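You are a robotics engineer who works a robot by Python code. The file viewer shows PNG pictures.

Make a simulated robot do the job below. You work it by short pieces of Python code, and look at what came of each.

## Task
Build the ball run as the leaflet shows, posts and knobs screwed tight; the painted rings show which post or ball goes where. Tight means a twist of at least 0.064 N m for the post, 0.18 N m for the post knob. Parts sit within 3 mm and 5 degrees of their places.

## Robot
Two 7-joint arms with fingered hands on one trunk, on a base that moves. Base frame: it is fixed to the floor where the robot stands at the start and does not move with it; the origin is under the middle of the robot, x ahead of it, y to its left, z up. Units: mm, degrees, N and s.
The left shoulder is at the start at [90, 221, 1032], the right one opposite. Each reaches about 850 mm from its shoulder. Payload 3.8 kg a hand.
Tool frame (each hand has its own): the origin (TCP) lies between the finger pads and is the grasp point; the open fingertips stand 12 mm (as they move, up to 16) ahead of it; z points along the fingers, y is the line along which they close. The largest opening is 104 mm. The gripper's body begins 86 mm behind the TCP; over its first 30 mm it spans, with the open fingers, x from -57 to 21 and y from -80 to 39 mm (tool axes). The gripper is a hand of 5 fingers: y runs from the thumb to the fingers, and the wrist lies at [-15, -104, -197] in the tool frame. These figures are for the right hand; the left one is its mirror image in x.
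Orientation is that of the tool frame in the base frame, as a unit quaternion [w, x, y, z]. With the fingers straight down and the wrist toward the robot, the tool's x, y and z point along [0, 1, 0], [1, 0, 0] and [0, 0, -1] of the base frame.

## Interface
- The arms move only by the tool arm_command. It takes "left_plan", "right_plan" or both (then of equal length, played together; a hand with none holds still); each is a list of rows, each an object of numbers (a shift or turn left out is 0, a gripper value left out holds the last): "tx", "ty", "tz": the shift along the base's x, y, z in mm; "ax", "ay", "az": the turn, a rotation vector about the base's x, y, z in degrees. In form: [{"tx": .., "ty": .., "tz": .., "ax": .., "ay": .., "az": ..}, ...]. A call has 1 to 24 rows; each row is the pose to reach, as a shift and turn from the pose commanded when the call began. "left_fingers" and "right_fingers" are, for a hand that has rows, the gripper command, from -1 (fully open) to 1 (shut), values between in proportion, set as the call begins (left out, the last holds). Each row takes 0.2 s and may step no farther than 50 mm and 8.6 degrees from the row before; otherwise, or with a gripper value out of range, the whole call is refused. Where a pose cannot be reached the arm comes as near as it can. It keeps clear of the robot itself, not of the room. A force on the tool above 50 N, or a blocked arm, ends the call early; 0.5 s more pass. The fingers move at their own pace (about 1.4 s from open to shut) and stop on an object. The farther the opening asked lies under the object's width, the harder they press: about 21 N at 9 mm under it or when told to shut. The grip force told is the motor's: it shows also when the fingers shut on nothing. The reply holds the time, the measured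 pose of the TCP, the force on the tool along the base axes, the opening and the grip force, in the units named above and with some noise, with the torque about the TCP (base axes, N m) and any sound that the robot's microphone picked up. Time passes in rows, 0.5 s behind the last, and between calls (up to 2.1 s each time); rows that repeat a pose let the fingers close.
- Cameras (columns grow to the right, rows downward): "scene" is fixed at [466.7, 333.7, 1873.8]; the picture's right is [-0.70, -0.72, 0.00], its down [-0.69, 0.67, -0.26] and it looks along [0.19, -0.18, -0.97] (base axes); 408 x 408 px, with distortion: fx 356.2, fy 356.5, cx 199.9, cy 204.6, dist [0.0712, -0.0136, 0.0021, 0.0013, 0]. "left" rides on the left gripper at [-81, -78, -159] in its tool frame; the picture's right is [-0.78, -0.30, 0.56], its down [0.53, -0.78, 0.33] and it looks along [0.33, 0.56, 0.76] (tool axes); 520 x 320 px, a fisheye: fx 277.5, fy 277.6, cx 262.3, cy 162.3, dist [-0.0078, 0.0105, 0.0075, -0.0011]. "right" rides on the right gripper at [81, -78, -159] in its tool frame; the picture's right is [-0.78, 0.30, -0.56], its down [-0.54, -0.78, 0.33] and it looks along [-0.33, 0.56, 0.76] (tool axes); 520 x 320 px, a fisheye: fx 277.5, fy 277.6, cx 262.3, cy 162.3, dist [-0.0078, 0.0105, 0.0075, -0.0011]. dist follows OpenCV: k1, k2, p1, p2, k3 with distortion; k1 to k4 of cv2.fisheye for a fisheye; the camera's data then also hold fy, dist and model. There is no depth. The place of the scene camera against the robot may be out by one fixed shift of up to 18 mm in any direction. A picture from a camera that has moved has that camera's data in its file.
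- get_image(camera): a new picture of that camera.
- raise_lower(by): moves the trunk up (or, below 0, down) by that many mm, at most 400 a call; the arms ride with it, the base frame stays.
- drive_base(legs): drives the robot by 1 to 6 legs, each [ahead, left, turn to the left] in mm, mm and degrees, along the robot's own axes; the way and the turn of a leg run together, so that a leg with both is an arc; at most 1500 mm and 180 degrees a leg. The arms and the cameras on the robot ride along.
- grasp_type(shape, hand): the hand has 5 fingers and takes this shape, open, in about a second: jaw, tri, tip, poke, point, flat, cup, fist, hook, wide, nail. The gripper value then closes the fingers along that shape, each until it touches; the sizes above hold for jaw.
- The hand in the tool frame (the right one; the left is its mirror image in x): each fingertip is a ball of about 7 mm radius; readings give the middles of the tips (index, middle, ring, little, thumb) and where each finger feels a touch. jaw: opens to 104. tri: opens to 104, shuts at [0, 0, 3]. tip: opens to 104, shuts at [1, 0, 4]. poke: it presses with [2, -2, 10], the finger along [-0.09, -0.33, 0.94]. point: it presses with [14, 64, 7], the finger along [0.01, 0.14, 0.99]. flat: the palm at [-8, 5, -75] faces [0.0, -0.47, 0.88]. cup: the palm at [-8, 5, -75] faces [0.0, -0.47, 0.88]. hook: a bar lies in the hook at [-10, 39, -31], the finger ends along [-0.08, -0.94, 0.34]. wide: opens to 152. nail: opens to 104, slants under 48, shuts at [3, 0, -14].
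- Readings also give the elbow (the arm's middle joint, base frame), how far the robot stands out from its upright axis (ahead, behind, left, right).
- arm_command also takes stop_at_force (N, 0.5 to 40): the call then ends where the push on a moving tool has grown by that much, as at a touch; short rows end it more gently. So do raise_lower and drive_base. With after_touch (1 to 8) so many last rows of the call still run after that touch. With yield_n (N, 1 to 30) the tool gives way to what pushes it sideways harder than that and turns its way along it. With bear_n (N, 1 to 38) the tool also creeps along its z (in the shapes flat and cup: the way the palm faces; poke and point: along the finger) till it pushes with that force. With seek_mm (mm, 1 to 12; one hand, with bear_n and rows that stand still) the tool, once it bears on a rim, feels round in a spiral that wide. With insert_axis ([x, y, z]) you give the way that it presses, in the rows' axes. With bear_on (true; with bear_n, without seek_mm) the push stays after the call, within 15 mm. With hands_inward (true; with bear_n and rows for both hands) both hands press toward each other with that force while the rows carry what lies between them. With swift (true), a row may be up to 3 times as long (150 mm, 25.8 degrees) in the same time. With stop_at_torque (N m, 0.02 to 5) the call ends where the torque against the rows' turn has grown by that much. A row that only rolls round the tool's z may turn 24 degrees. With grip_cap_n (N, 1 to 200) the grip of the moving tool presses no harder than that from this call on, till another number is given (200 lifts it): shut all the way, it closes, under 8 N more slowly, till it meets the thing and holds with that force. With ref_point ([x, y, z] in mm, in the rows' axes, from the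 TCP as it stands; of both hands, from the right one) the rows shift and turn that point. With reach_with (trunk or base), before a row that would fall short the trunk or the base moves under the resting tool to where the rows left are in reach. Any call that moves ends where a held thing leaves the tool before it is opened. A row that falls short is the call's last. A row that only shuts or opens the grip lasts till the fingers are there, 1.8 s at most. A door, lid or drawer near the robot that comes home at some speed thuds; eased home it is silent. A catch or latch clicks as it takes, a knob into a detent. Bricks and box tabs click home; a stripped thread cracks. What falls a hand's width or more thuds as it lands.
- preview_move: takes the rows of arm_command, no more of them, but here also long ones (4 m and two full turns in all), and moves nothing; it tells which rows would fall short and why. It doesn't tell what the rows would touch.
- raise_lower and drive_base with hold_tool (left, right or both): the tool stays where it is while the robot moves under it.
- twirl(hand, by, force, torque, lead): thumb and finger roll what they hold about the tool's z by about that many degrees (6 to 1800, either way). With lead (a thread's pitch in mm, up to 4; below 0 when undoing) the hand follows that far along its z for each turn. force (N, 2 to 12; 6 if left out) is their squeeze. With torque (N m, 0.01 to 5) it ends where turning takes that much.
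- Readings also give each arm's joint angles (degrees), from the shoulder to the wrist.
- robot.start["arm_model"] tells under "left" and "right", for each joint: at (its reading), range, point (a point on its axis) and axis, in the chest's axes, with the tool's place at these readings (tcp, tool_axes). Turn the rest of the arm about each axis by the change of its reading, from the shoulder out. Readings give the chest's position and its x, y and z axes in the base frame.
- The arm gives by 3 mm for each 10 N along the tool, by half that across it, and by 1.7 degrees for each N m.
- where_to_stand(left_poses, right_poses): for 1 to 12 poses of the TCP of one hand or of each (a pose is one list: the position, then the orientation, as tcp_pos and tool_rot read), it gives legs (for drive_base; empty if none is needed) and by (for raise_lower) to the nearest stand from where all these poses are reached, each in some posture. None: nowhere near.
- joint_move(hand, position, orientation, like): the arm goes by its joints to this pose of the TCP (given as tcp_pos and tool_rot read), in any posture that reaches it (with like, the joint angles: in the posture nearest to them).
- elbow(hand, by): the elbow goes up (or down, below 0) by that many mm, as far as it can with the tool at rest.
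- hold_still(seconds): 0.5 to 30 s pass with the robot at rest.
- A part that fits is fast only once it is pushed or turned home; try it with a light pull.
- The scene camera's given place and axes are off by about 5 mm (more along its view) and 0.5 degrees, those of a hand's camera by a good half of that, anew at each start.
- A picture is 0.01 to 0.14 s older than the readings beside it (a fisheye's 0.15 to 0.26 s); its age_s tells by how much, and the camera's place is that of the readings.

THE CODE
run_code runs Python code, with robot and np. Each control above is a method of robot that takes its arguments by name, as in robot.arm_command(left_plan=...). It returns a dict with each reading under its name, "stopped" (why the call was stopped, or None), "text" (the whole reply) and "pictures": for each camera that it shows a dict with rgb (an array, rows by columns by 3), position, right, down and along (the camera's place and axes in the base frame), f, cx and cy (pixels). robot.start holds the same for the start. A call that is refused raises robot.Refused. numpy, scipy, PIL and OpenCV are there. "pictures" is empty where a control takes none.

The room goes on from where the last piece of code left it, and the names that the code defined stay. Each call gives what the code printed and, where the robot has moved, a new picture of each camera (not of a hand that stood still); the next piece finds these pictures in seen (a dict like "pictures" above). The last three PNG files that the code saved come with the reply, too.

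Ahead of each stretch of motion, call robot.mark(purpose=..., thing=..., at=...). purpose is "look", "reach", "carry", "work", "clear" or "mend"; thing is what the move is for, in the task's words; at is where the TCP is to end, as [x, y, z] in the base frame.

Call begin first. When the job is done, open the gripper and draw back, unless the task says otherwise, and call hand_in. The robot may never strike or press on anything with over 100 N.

Request:
begin()

```text
The code runs in /workdir/runs/start0.
clock: 0.0
left_tcp_pos: [568.6, 190.7, 1033.4]
left_tool_rot: [0.0, 0.707, 0.707, 0.0]
left_force: [0.6, -1.0, -0.1]
left_moment: [0.0, -0.02, 0.0]
left_finger_gap: 103.7
left_grip_force: 0.0
left_shape: jaw
left_fingertips: [[-6.0, 58.1, 3.0], [10.5, 59.4, 4.0], [28.3, 59.7, 0.1], [42.0, 57.3, -19.3], [0.5, -59.3, 1.1]]
left_joint angles: [88.7, 34.8, -30.8, 105.2, 50.3, -115.2, 37.9]
left_elbow: [334.0, 372.6, 979.0]
right_tcp_pos: [449.0, -132.5, 1092.1]
right_tool_rot: [0.0, 0.707, 0.707, -0.001]
right_force: [0.5, 0.4, 0.8]
right_moment: [-0.02, -0.02, -0.02]
right_finger_gap: 103.8
right_grip_force: 0.0
right_shape: jaw
right_fingertips: [[5.2, 57.7, 3.2], [-11.0, 58.6, 3.7], [-27.8, 58.5, -0.1], [-42.7, 57.1, -19.0], [-0.4, -58.7, 2.2]]
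right_joint angles: [117.3, 44.5, -51.9, 118.6, 82.0, -115.2, 66.2]
right_elbow: [305.8, -407.8, 1094.3]
trunk travel left (down, up): [-125.0, 331.0]
robot x, y, heading: [0.0, 1.9, 0.1]
stands out: [645.0, 316.0, 454.0, 484.0]
chest position: [51.9, 0.2, 1042.1]
chest axes: [[0.9592, 0.0, -0.2826], [0.0, 1.0, 0.0], [0.2826, 0.0, 0.9592]]
at 0 s; pictures: scene, right, left
```

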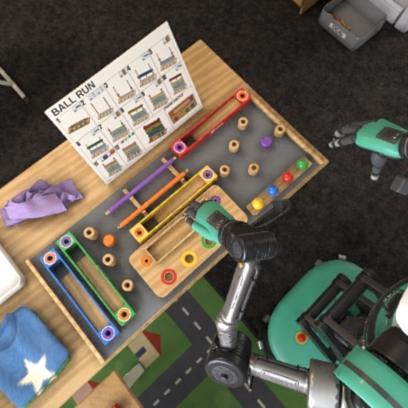

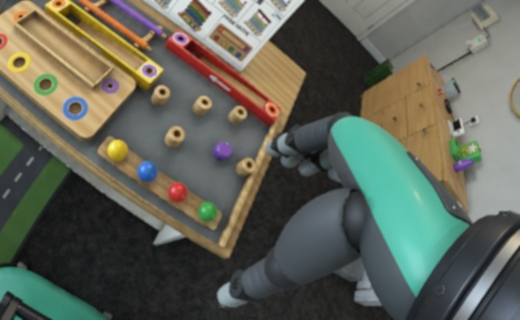

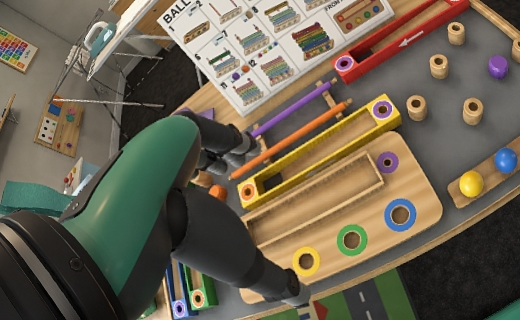

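```python
import numpy as np, cv2, os
from PIL import Image
print(os.getcwd())
st = robot.start
print(st.keys())
for k,v in st['pictures'].items():
    print(k, {a:(b if a!='rgb' else b.shape) for a,b in v.items()})
print(st['arm_model'])
def save(img, name, s=1, crop=None):
    if crop is not None:
        x0,y0,x1,y1 = crop
        img = img[y0:y1, x0:x1]
    im = cv2.resize(img, None, fx=s, fy=s, interpolation=cv2.INTER_CUBIC)
    Image.fromarray(im).save(name)
P0 = st['pictures']
save(P0['scene']['rgb'], 'scene.png', 3)
save(P0['left']['rgb'], 'left.png', 3)
save(P0['right']['rgb'], 'right.png', 3)
```

```text
/workdir/runs/start0
dict_keys(['stopped', 'text', 'clock', 'left_tcp_pos', 'left_tool_rot', 'left_force', 'left_moment', 'left_finger_gap', 'left_grip_force', 'left_shape', 'left_fingertips', 'left_joint angles', 'left_elbow', 'right_tcp_pos', 'right_tool_rot', 'right_force', 'right_moment', 'right_finger_gap', 'right_grip_force', 'right_shape', 'right_fingertips', 'right_joint angles', 'right_elbow', 'trunk travel left (down, up)', 'robot x, y, heading', 'stands out', 'chest position', 'chest axes', 'pictures', 'arm_model'])
scene {'position': array([ 466.7,  333.7, 1873.8]), 'right': array([-0.6972, -0.7169,  0.    ]), 'down': array([-0.6925,  0.6734, -0.2588]), 'along': array([ 0.1855, -0.1804, -0.9659]), 'f': 356.2, 'cx': 199.9, 'cy': 204.6, 'fy': 356.5, 'dist': array([ 0.0712, -0.0136,  0.0021,  0.0013,  0.    ]), 'model': 'radial', 'age_s': 0.032, 'rgb': (408, 408, 3)}
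right {'position': array([ 370.7,  -52.6, 1250.3]), 'right': array([ 0.2968, -0.7762,  0.5562]), 'down': array([-0.7774, -0.5347, -0.3314]), 'along': array([ 0.5546, -0.334 , -0.7621]), 'f': 277.5, 'cx': 262.3, 'cy': 162.3, 'fy': 277.6, 'dist': array([-0.0078,  0.0105,  0.0075, -0.0011]), 'model': 'fisheye', 'age_s': 0.179, 'rgb': (320, 520, 3)}
left {'position': array([ 490.7,  110.6, 1192.2]), 'right': array([-0.2972, -0.7756, -0.5569]), 'down': array([-0.7766,  0.5356, -0.3317]), 'along': array([ 0.5556,  0.3339, -0.7615]), 'f': 277.5, 'cx': 262.3, 'cy': 162.3, 'fy': 277.6, 'dist': array([-0.0078,  0.0105,  0.0075, -0.0011]), 'model': 'fisheye', 'age_s': 0.172, 'rgb': (320, 520, 3)}
{'left': {'at': [88.73, 34.77, -30.84, 105.25, 50.25, -115.17, 37.92], 'range': [[-66.0, 170.0], [-23.0, 147.0], [-147.0, 147.0], [2.0, 144.0], [-164.0, 164.0], [-115.0, 115.0], [-172.0, 172.0]], 'point': [[39.6, 152.1, 0.2], [39.6, 221.1, 0.2], [111.5, 271.1, -1.4], [288.6, 375.2, 20.1], [323.3, 329.8, 113.0], [342.0, 205.8, 297.4], [386.2, 205.8, 264.6]], 'axis': [[0.0, -1.0, 0.0], [0.0219, 0.0, 0.9998], [-0.8212, -0.5703, 0.018], [0.4784, -0.7053, -0.5232], [-0.0841, 0.5562, -0.8268], [-0.3662, -0.7889, -0.4935], [-0.8029, -0.0001, 0.596]], 'slides': [False, False, False, False, False, False, False], 'tcp': [498.0, 190.8, 137.7], 'tool_axes': [[-0.0001, 1.0, 0.0], [0.9593, 0.0001, 0.2826], [0.2826, 0.0, -0.9593]]}, 'right': {'at': [117.33, 44.51, -51.87, 118.59, 82.04, -115.17, 66.16], 'range': [[-66.0, 170.0], [-23.0, 147.0], [-147.0, 147.0], [2.0, 144.0], [-164.0, 164.0], [-115.0, 115.0], [-172.0, 172.0]], 'point': [[39.6, -152.1, 0.2], [39.6, -221.1, 0.2], [95.1, -282.5, 28.9], [230.6, -409.2, 119.6], [237.2, -332.6, 196.8], [210.0, -147.9, 318.9], [254.1, -148.0, 286.1]], 'axis': [[0.0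, -1.0, 0.0], [0.4594, 0.0, -0.8882], [0.6334, -0.7011, 0.3276], [-0.7458, -0.4403, 0.4999], [-0.122, 0.828, 0.5473], [0.5452, -0.4048, 0.734], [0.8025, -0.001, -0.5966]], 'slides': [False, False, False, False, False, False, False], 'tcp': [365.8, -133.1, 159.1], 'tool_axes': [[0.0012, 1.0, -0.0001], [0.9595, -0.0011, 0.2818], [0.2818, -0.0004, -0.9595]]}}
at 0 s; pictures: scene.png, left.png, right.png
```

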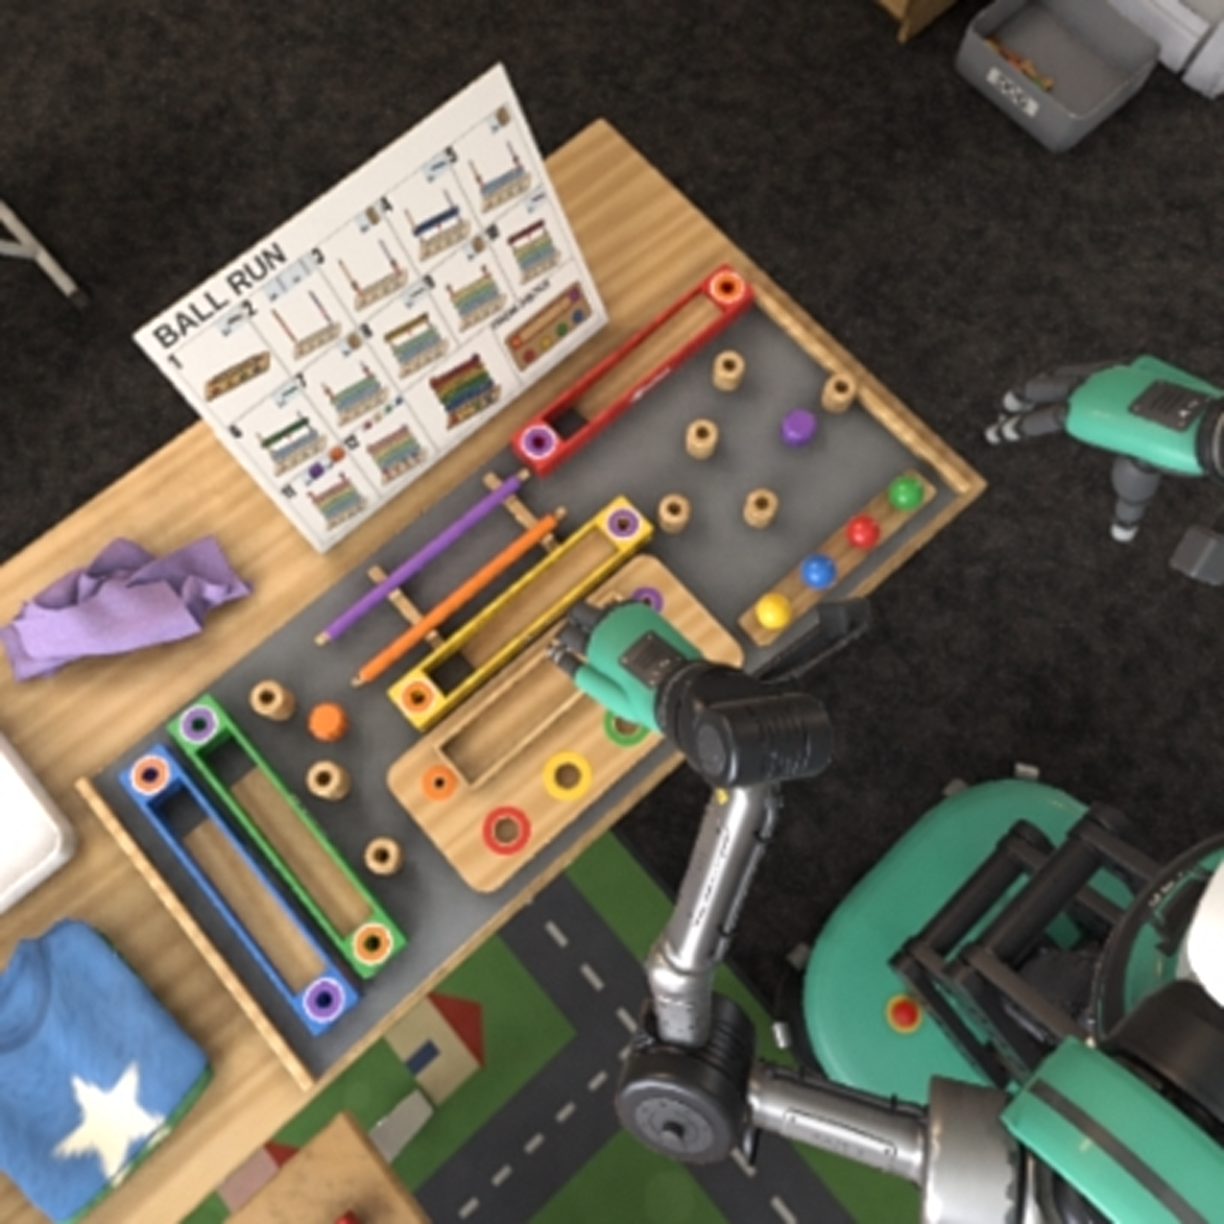

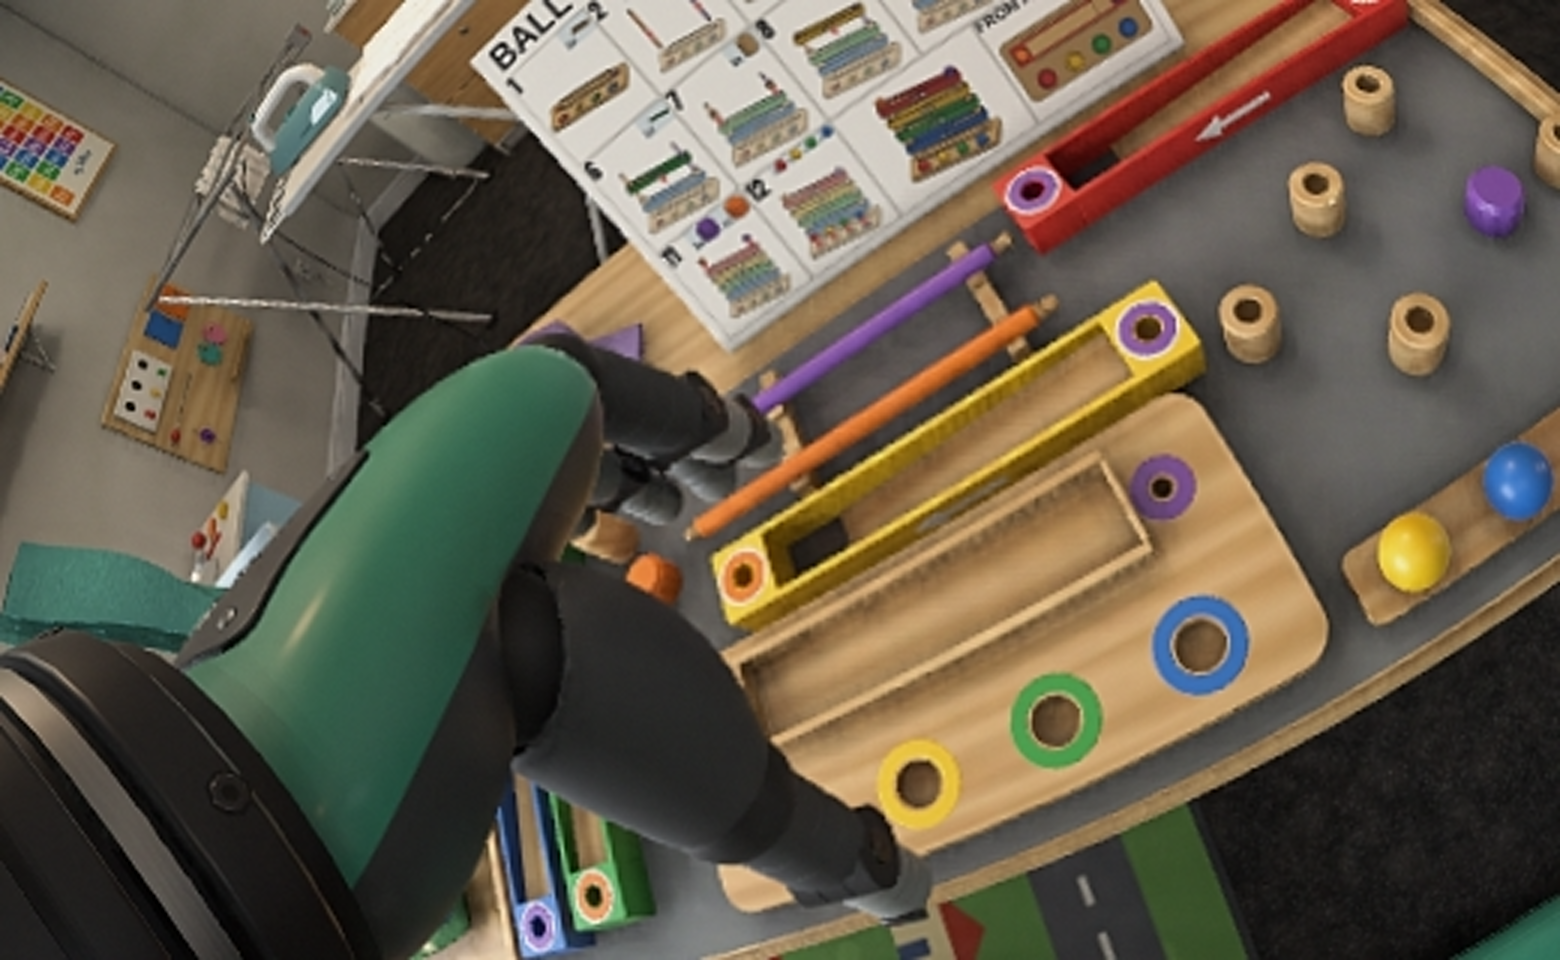

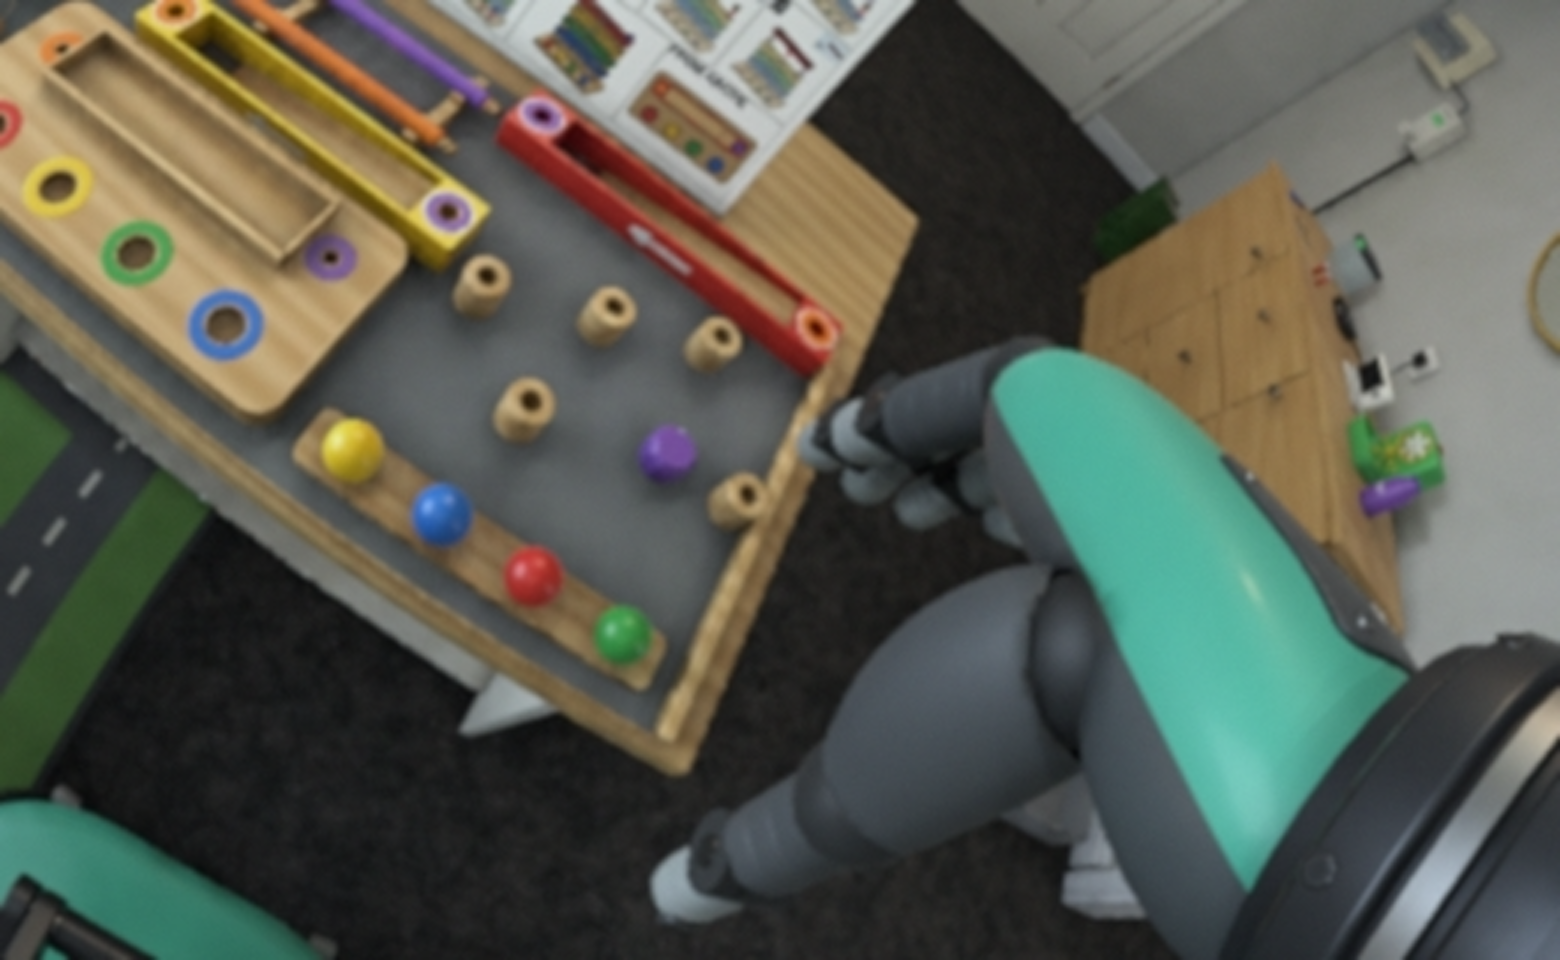

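```python
def grab(cam, n=8):
    acc=None; ps=[]
    for i in range(n):
        r = robot.get_image(camera=cam)
        p = r['pictures'][cam]
        ps.append(p)
        acc = p['rgb'].astype(float) if acc is None else acc+p['rgb']
    q = dict(ps[-1]); q['rgb']=np.clip(acc/n,0,255).round().astype(np.uint8); q['f32']=(acc/n).astype(np.float32)
    for k in ['position','right','down','along']:
        q[k]=np.mean([p[k] for p in ps],axis=0)
    q['all']=ps
    return q
r = robot.get_image(camera='scene'); print(r['text']); print(r.keys())
S0 = grab('scene',12); L0=grab('left',12); R0=grab('right',12)
print(np.std([p['position'] for p in L0['all']],axis=0))
print(np.std([p['rgb'].astype(float) for p in S0['all']],axis=0).mean())
save(S0['rgb'],'a.png',8,(40,15,210,190))
save(L0['rgb'],'b.png',6,(150,0,410,125))
```

```text
taken
dict_keys(['stopped', 'text', 'taken', 'pictures'])
[1.13686838e-13 1.42108547e-14 2.27373675e-13]
0.7475338228075715
at 0 s; pictures: a.png, b.png
```

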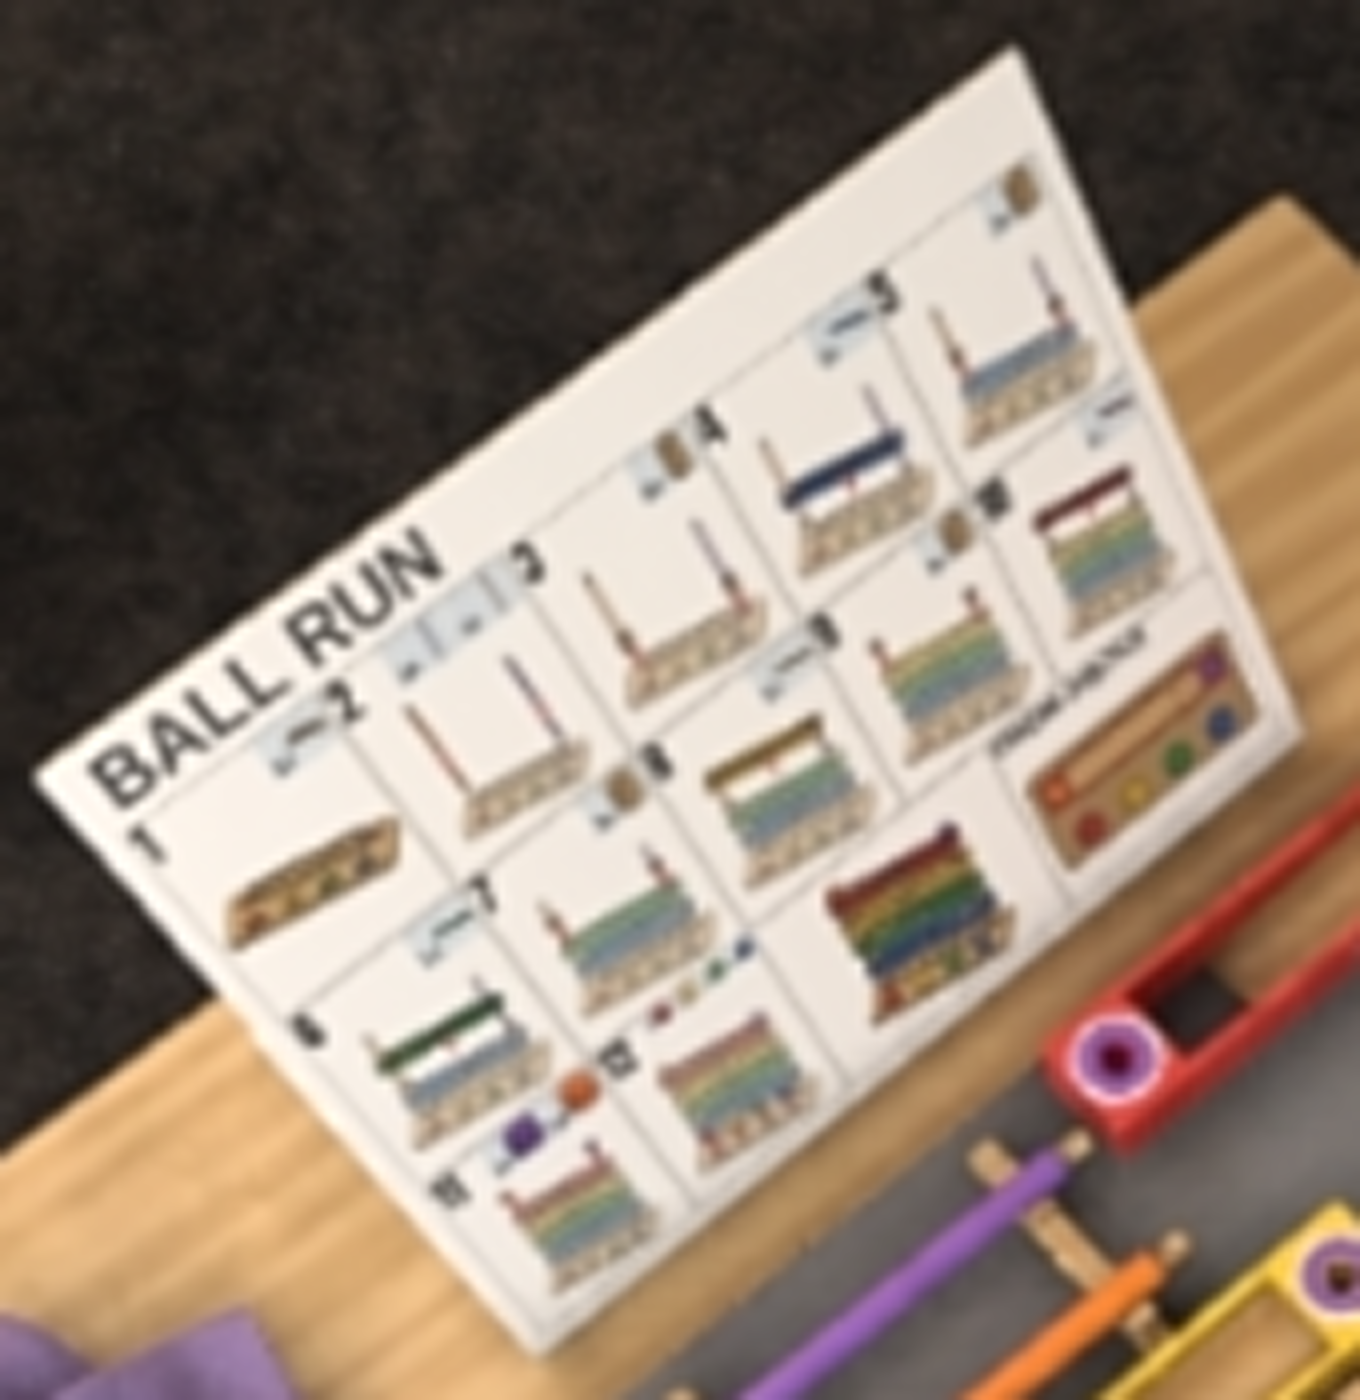

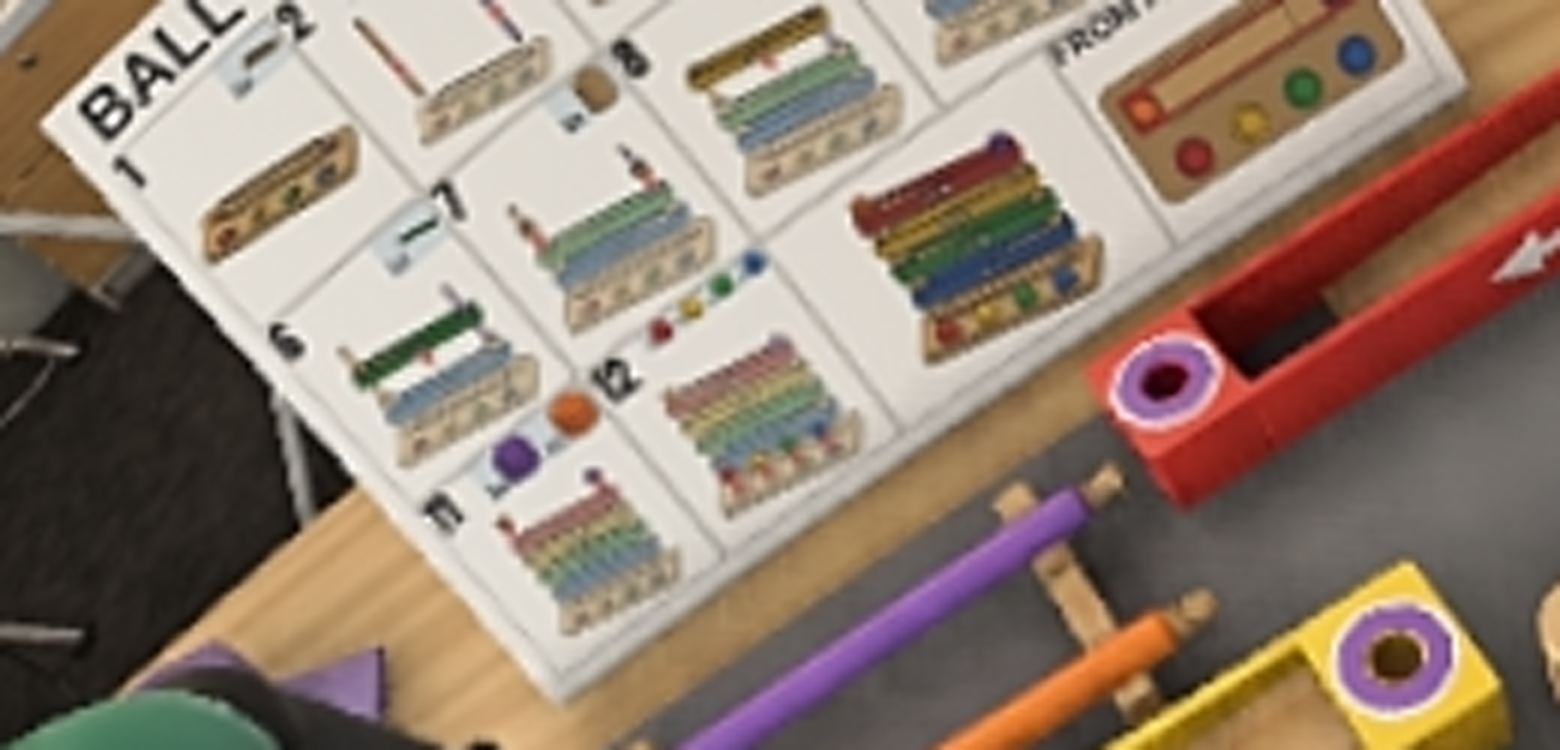

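```python
from scipy.spatial.transform import Rotation as Rot
from scipy.optimize import least_squares
np.set_printoptions(precision=2, suppress=True, linewidth=160)
def camR(p):
    M=np.array([p['right'],p['down'],p['along']],float)
    u,s,vt=np.linalg.svd(M); return u@vt   # rows = cam axes
def proj(p, X):
    X=np.atleast_2d(np.array(X,float)); c=(X-p['position'])@camR(p).T
    d=p['dist']
    if p['model']=='fisheye':
        r=np.hypot(c[:,0],c[:,1]); th=np.arctan2(r,c[:,2])
        thd=th*(1+d[0]*th**2+d[1]*th**4+d[2]*th**6+d[3]*th**8)
        s=thd/np.maximum(r,1e-9)
        return np.c_[p['f']*c[:,0]*s+p['cx'], p['fy']*c[:,1]*s+p['cy']]
    x=c[:,0]/c[:,2]; y=c[:,1]/c[:,2]; r2=x*x+y*y
    k=1+d[0]*r2+d[1]*r2**2+d[4]*r2**3
    xd=x*k+2*d[2]*x*y+d[3]*(r2+2*x*x); yd=y*k+d[2]*(r2+2*y*y)+2*d[3]*x*y
    return np.c_[p['f']*xd+p['cx'], p['fy']*yd+p['cy']]
def ray(p, uv):
    uv=np.atleast_2d(np.array(uv,float))
    K=np.array([[p['f'],0,p['cx']],[0,p['fy'],p['cy']],[0,0,1]])
    if p['model']=='fisheye':
        x=(uv[:,0]-p['cx'])/p['f']; y=(uv[:,1]-p['cy'])/p['fy']; thd=np.hypot(x,y); th=thd.copy(); d=p['dist']
        for i in range(15):
            th=th-(th*(1+d[0]*th**2+d[1]*th**4+d[2]*th**6+d[3]*th**8)-thd)/(1+3*d[0]*th**2+5*d[1]*th**4+7*d[2]*th**6+9*d[3]*th**8)
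        s=np.sin(th)/np.maximum(thd,1e-9); c=np.c_[x*s,y*s,np.cos(th)]
    else:
        n=cv2.undistortPoints(uv.reshape(-1,1,2),K,np.array(p['dist'])).reshape(-1,2)
        c=np.c_[n,np.ones(len(n))]; c/=np.linalg.norm(c,axis=1)[:,None]
    return c@camR(p)
def onz(p,uv,z):
    d=ray(p,uv); t=(z-p['position'][2])/d[:,2]
    o=p['position']+d*t[:,None]
    return o[0] if len(o)==1 else o
def tri(obs):
    A=np.zeros((3,3)); b=np.zeros(3)
    for p,uv in obs:
        d=ray(p,uv)[0]; M=np.eye(3)-np.outer(d,d); A+=M; b+=M@p['position']
    X=np.linalg.solve(A,b)
    return X,[ (proj(p,X)[0]-uv).round(1) for p,uv in obs]
def u3(x,y,s=3): return np.array([(x+.5)/s-.5,(y+.5)/s-.5])
pts={'base_purple':[(L0,u3(1162,487)),(R0,u3(330,257)),(S0,u3(647,601))],
'base_blue':[(L0,u3(1200,645)),(R0,u3(226,325))],
'base_green':[(L0,u3(1056,720)),(R0,u3(137,253))],
'base_yellow':[(L0,u3(918,784)),(R0,u3(58,186)),(S0,u3(567,776))],
'yel_purple':[(L0,u3(1147,328)),(R0,u3(448,211)),(S0,u3(622,523))],
'yel_orange':[(L0,u3(743,576)),(R0,u3(176,10)),(S0,u3(417,697))],
'red_purple':[(L0,u3(1031,190)),(R0,u3(541,116)),(S0,u3(538,441))],
'ball_y':[(L0,u3(1413,552)),(R0,u3(352,450)),(S0,u3(773,611))],
'ball_b':[(L0,u3(1518,481)),(R0,u3(441,514)),(S0,u3(818,572))],
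'sp1':[(L0,u3(1248,310)),(R0,u3(487,275)),(S0,u3(674,509))],
'sp2':[(L0,u3(1419,318)),(R0,u3(531,401)),(S0,u3(761,504))],
'sp3':[(L0,u3(1316,183)),(R0,u3(614,305)),(S0,u3(702,434))],
'sp4':[(L0,u3(1369,84)),(R0,u3(721,336)),(S0,u3(730,365))],
}
for k,o in pts.items():
    print(k,tri(o), tri(o[:2])[0])
```

```text
base_purple (array([647.01,  92.44, 802.2 ]), [array([ 1.4, -0.9]), array([ 1.3, -0.9]), array([-0.3,  1.4])]) [649.1   95.11 795.08]
base_blue (array([571.52, 118.22, 791.6 ]), [array([-0. ,  0.4]), array([ 0.3, -0.1])]) [571.52 118.22 791.6 ]
base_green (array([574.68, 197.25, 792.55]), [array([-0.1,  0.5]), array([ 0.4, -0.1])]) [574.68 197.25 792.55]
base_yellow (array([576.62, 273.85, 798.51]), [array([0.5, 0.3]), array([ 0.6, -0.6]), array([-0. ,  0.3])]) [578.06 277.26 792.96]
yel_purple (array([725.66,  52.01, 805.9 ]), [array([ 0.8, -0.9]), array([ 1.3, -0.4]), array([-0.4,  1.4])]) [725.72  53.92 803.54]
yel_orange (array([737.92, 328.76, 804.91]), [array([ 0.2, -0.2]), array([ 0.9, -0.4]), array([0.1, 0.8])]) [738.59 331.06 802.37]
red_purple (array([856.25,  52.04, 803.96]), [array([ 1. , -0.7]), array([ 1.6, -0.4]), array([-0.6,  1.6])]) [856.66  54.45 801.55]
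ball_y (array([550.15,   6.43, 801.53]), [array([ 2.1, -0.7]), array([ 1. , -0.7]), array([-0.7,  1.1])]) [551.73   7.84 793.91]
ball_b (array([547.15, -57.35, 801.14]), [array([ 2. , -0.7]), array([ 1.1, -0.3]), array([-1. ,  1.1])]) [548.55 -56.33 794.99]
sp1 (array([698.55,   2.42, 808.07]), [array([ 1.1, -0.9]), array([ 1.2, -0.4]), array([-0.5,  1.3])]) [699.55   4.17 804.55]
sp2 (array([639.69, -67.85, 806.38]), [array([ 1.5, -0.5]), array([ 1.3, -0.3]), array([-0.8,  1.1])]) [641.21 -66.64 802.11]
sp3 (array([738.73, -79.79, 807.35]), [array([ 0.9, -0.8]), array([1.3, 0. ]), array([-0.8,  1.3])]) [738.63 -77.77 805.94]
sp4 (array([ 775.3 , -159.17,  805.03]), [array([ 0.8, -0.9]), array([1.8, 0.4]), array([-1.1,  1.6])]) [ 773.09 -155.26  805.97]
at 0 s; pictures: none, as the robot has not moved
```

```python
def ortho(p, z, xr, yr, res=1.0, grid=50, img=None, interp=cv2.INTER_CUBIC):
    # picture up = +x, left = +y ; res mm/px
    xs=np.arange(xr[1],xr[0],-res); ys=np.arange(yr[1],yr[0],-res)
    Y,X=np.meshgrid(ys,xs); Pn=np.c_[X.ravel(),Y.ravel(),np.full(X.size,z)]
    uv=proj(p,Pn).astype(np.float32).reshape(X.shape+(2,))
    o=cv2.remap(p['rgb'] if img is None else img,uv[...,0],uv[...,1],interp)
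    if grid:
        for x in np.arange(np.ceil(xr[0]/grid)*grid,xr[1],grid):
            r=int(round((xr[1]-x)/res)); 
            if r<o.shape[0]:
                o[r,::4]=(255,255,255); cv2.putText(o,str(int(x)),(2,r-2),0,0.45,(0,255,255),1)
        for y in np.arange(np.ceil(yr[0]/grid)*grid,yr[1],grid):
            c=int(round((yr[1]-y)/res))
            if c<o.shape[1]:
                o[::4,c]=(255,255,255); cv2.putText(o,str(int(y)),(c+2,12),0,0.45,(0,255,255),1)
    return o
Image.fromarray(ortho(S0,800,(450,1100),(-350,750),0.7)).save('a.png')
Image.fromarray(ortho(L0,800,(450,1000),(-300,650),0.6)).save('b.png')
Image.fromarray(ortho(R0,800,(450,1000),(-300,650),0.6)).save('c.png')
```

```text
at 0 s; pictures: a.png, b.png, c.png
```

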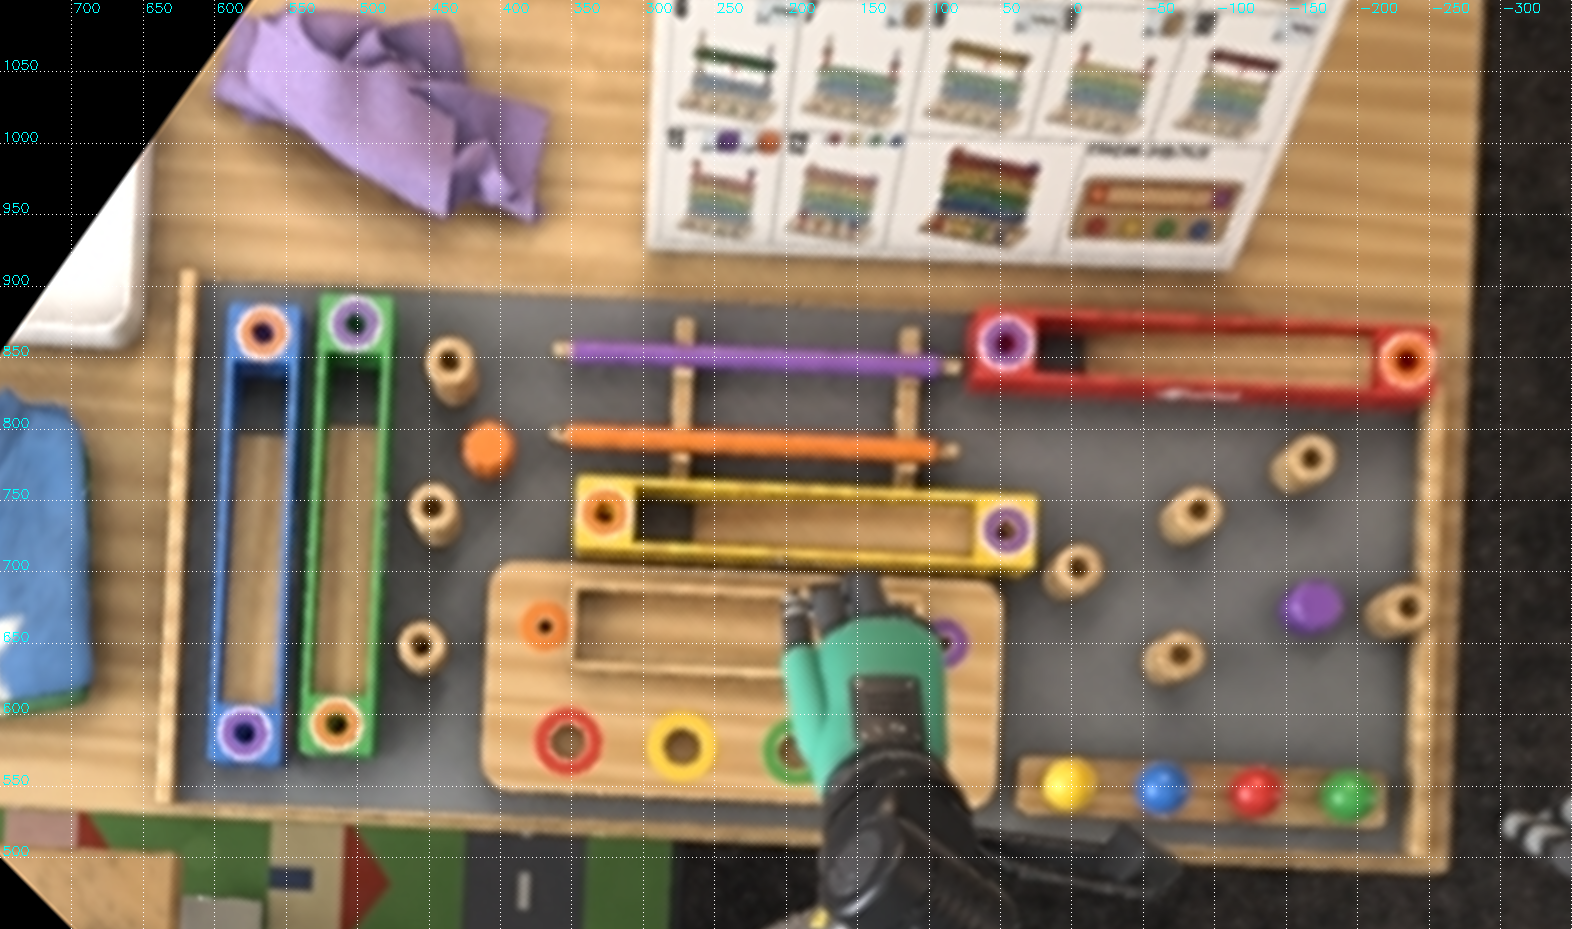

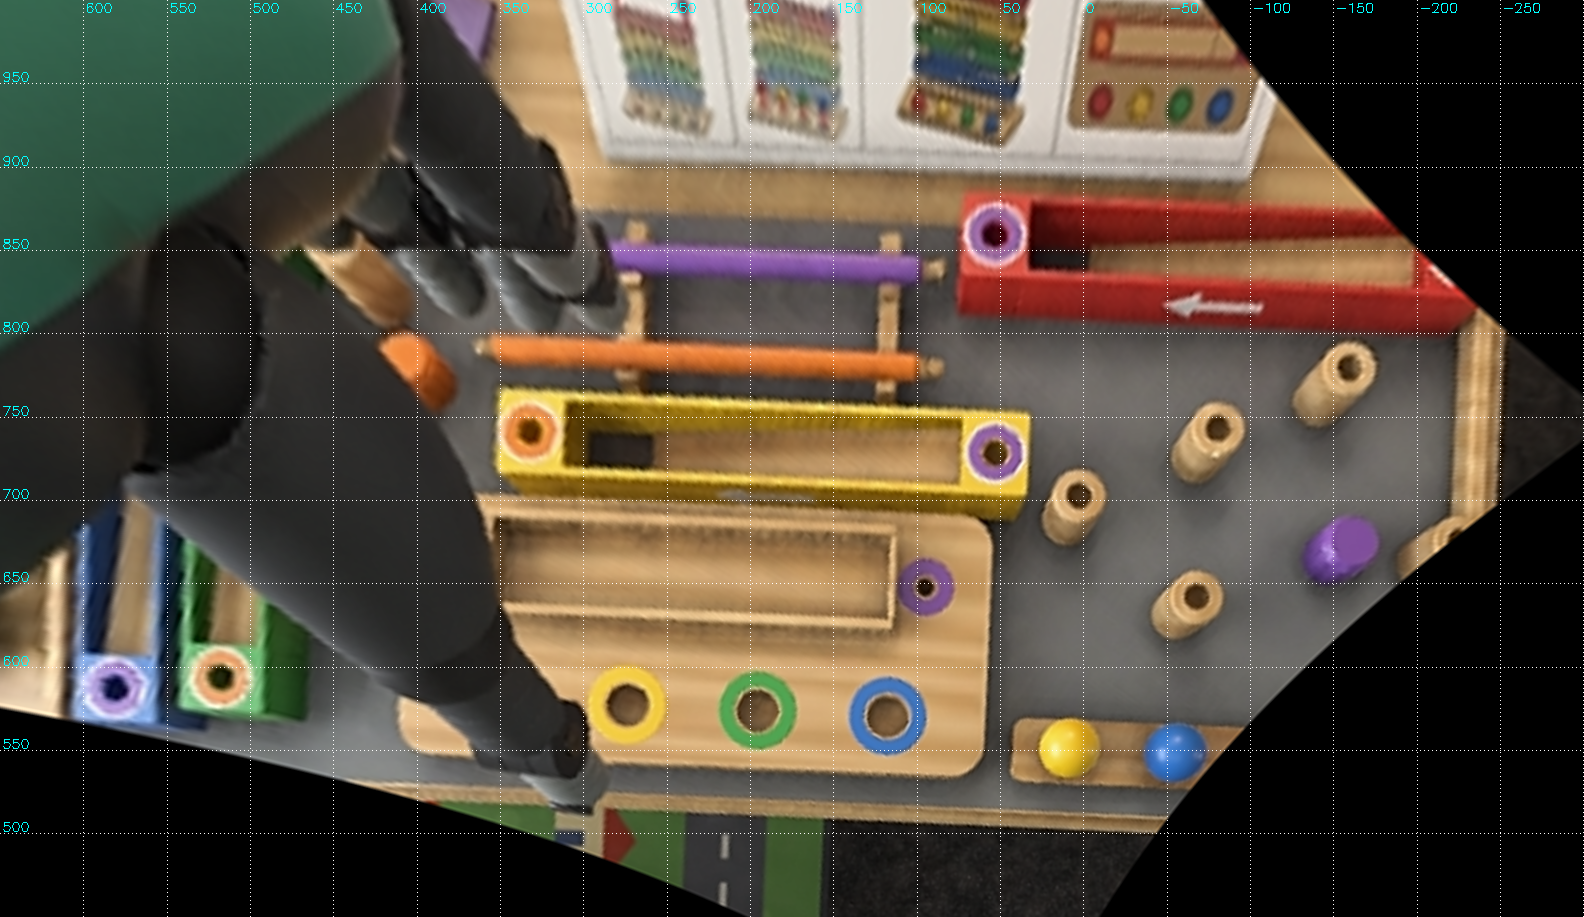

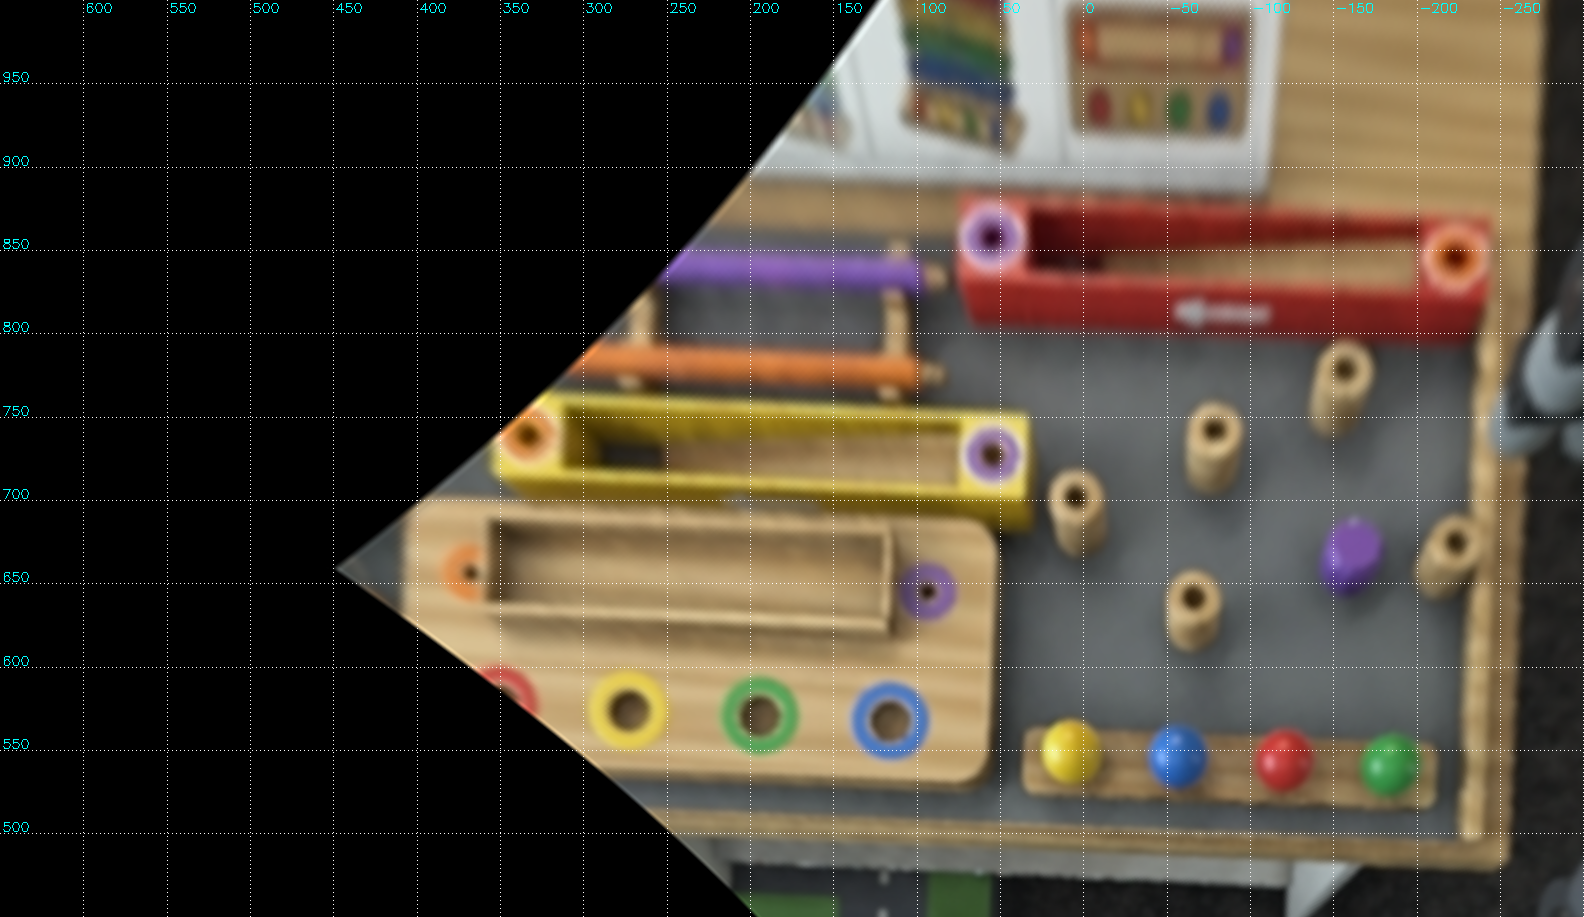

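```python
Image.fromarray(ortho(S0,200,(-400,900),(-600,900),1.2,100)).save('a.png')
AM=st['arm_model']
def fk(side,q,full=False):
    m=AM[side]; R=np.eye(3); t=np.zeros(3); pts=[]; axs=[]
    for i in range(7):
        p=R@np.array(m['point'][i])+t; a=R@np.array(m['axis'][i]); a/=np.linalg.norm(a)
        pts.append(p); axs.append(a)
        Ri=Rot.from_rotvec(a*np.radians(q[i]-m['at'][i])).as_matrix()
        R=Ri@R; t=Ri@(t-p)+p
    tcp=R@np.array(m['tcp'])+t; Rt=R@np.array(m['tool_axes']).T
    return (tcp,Rt,np.array(pts),np.array(axs)) if full else (tcp,Rt)
for s in ['left','right']:
    m=AM[s]; P=np.array(m['point']); print(np.linalg.norm(np.diff(P,axis=0),axis=1))
    tcp,Rt,pts,axs=fk(s,[0,0,0,0,0,0,0],True); print(tcp,'\n',Rt,'\n',pts,'\n',axs)
print(robot.where_to_stand(right_poses=[[853,-88,795,0,0.707,0.707,0]])['text'])
print(robot.where_to_stand(left_poses=[[660,372,1100,0,0.707,0.707,0],[648,95,1100,0,0.707,0.707,0]],right_poses=[[853,-88,795,0,0.707,0.707,0],[846,230,790,0,0.707,0.707,0]])['text'])
print([a for a in dir(robot) if not a.startswith('_')])
```

```text
[ 69.    87.59 206.55 109.07 223.    55.04]
[   4.59  206.17 -840.25] 
 [[-0.   0.8 -0.6]
 [ 1.   0.  -0. ]
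 [ 0.  -0.6 -0.8]] 
 [[  39.6   152.1     0.2 ]
 [  39.6   221.1     0.2 ]
 [  39.6   221.16  -87.39]
 [  69.23  221.13 -291.81]
 [  39.67  221.12 -396.79]
 [  39.79  221.17 -619.79]
 [  39.81  221.17 -674.83]] 
 [[ 0. -1.  0.]
 [ 1.  0.  0.]
 [-0. -0.  1.]
 [ 0. -1. -0.]
 [-0. -0.  1.]
 [ 0. -1. -0.]
 [-0. -0.  1.]]
[ 69.    87.6  206.49 108.95 223.07  54.96]
[   4.54 -206.09 -840.08] 
 [[-0.   0.8 -0.6]
 [ 1.   0.  -0. ]
 [-0.  -0.6 -0.8]] 
 [[  39.6  -152.1     0.2 ]
 [  39.6  -221.1     0.2 ]
 [  39.62 -221.08  -87.4 ]
 [  69.28 -221.15 -291.75]
 [  39.76 -221.1  -396.63]
 [  39.81 -221.12 -619.71]
 [  39.78 -221.12 -674.67]] 
 [[ 0. -1.  0.]
 [-1.  0. -0.]
 [ 0. -0. -1.]
 [ 0. -1. -0.]
 [ 0. -0. -1.]
 [ 0. -1. -0.]
 [ 0. -0. -1.]]
legs: [[150.0, 0.0, 0.0]]
by: -100.0
legs: [[300.0, 150.0, 0.0]]
by: 0.0
['Refused', 'start']
at 0 s; pictures: scene, a.png
```

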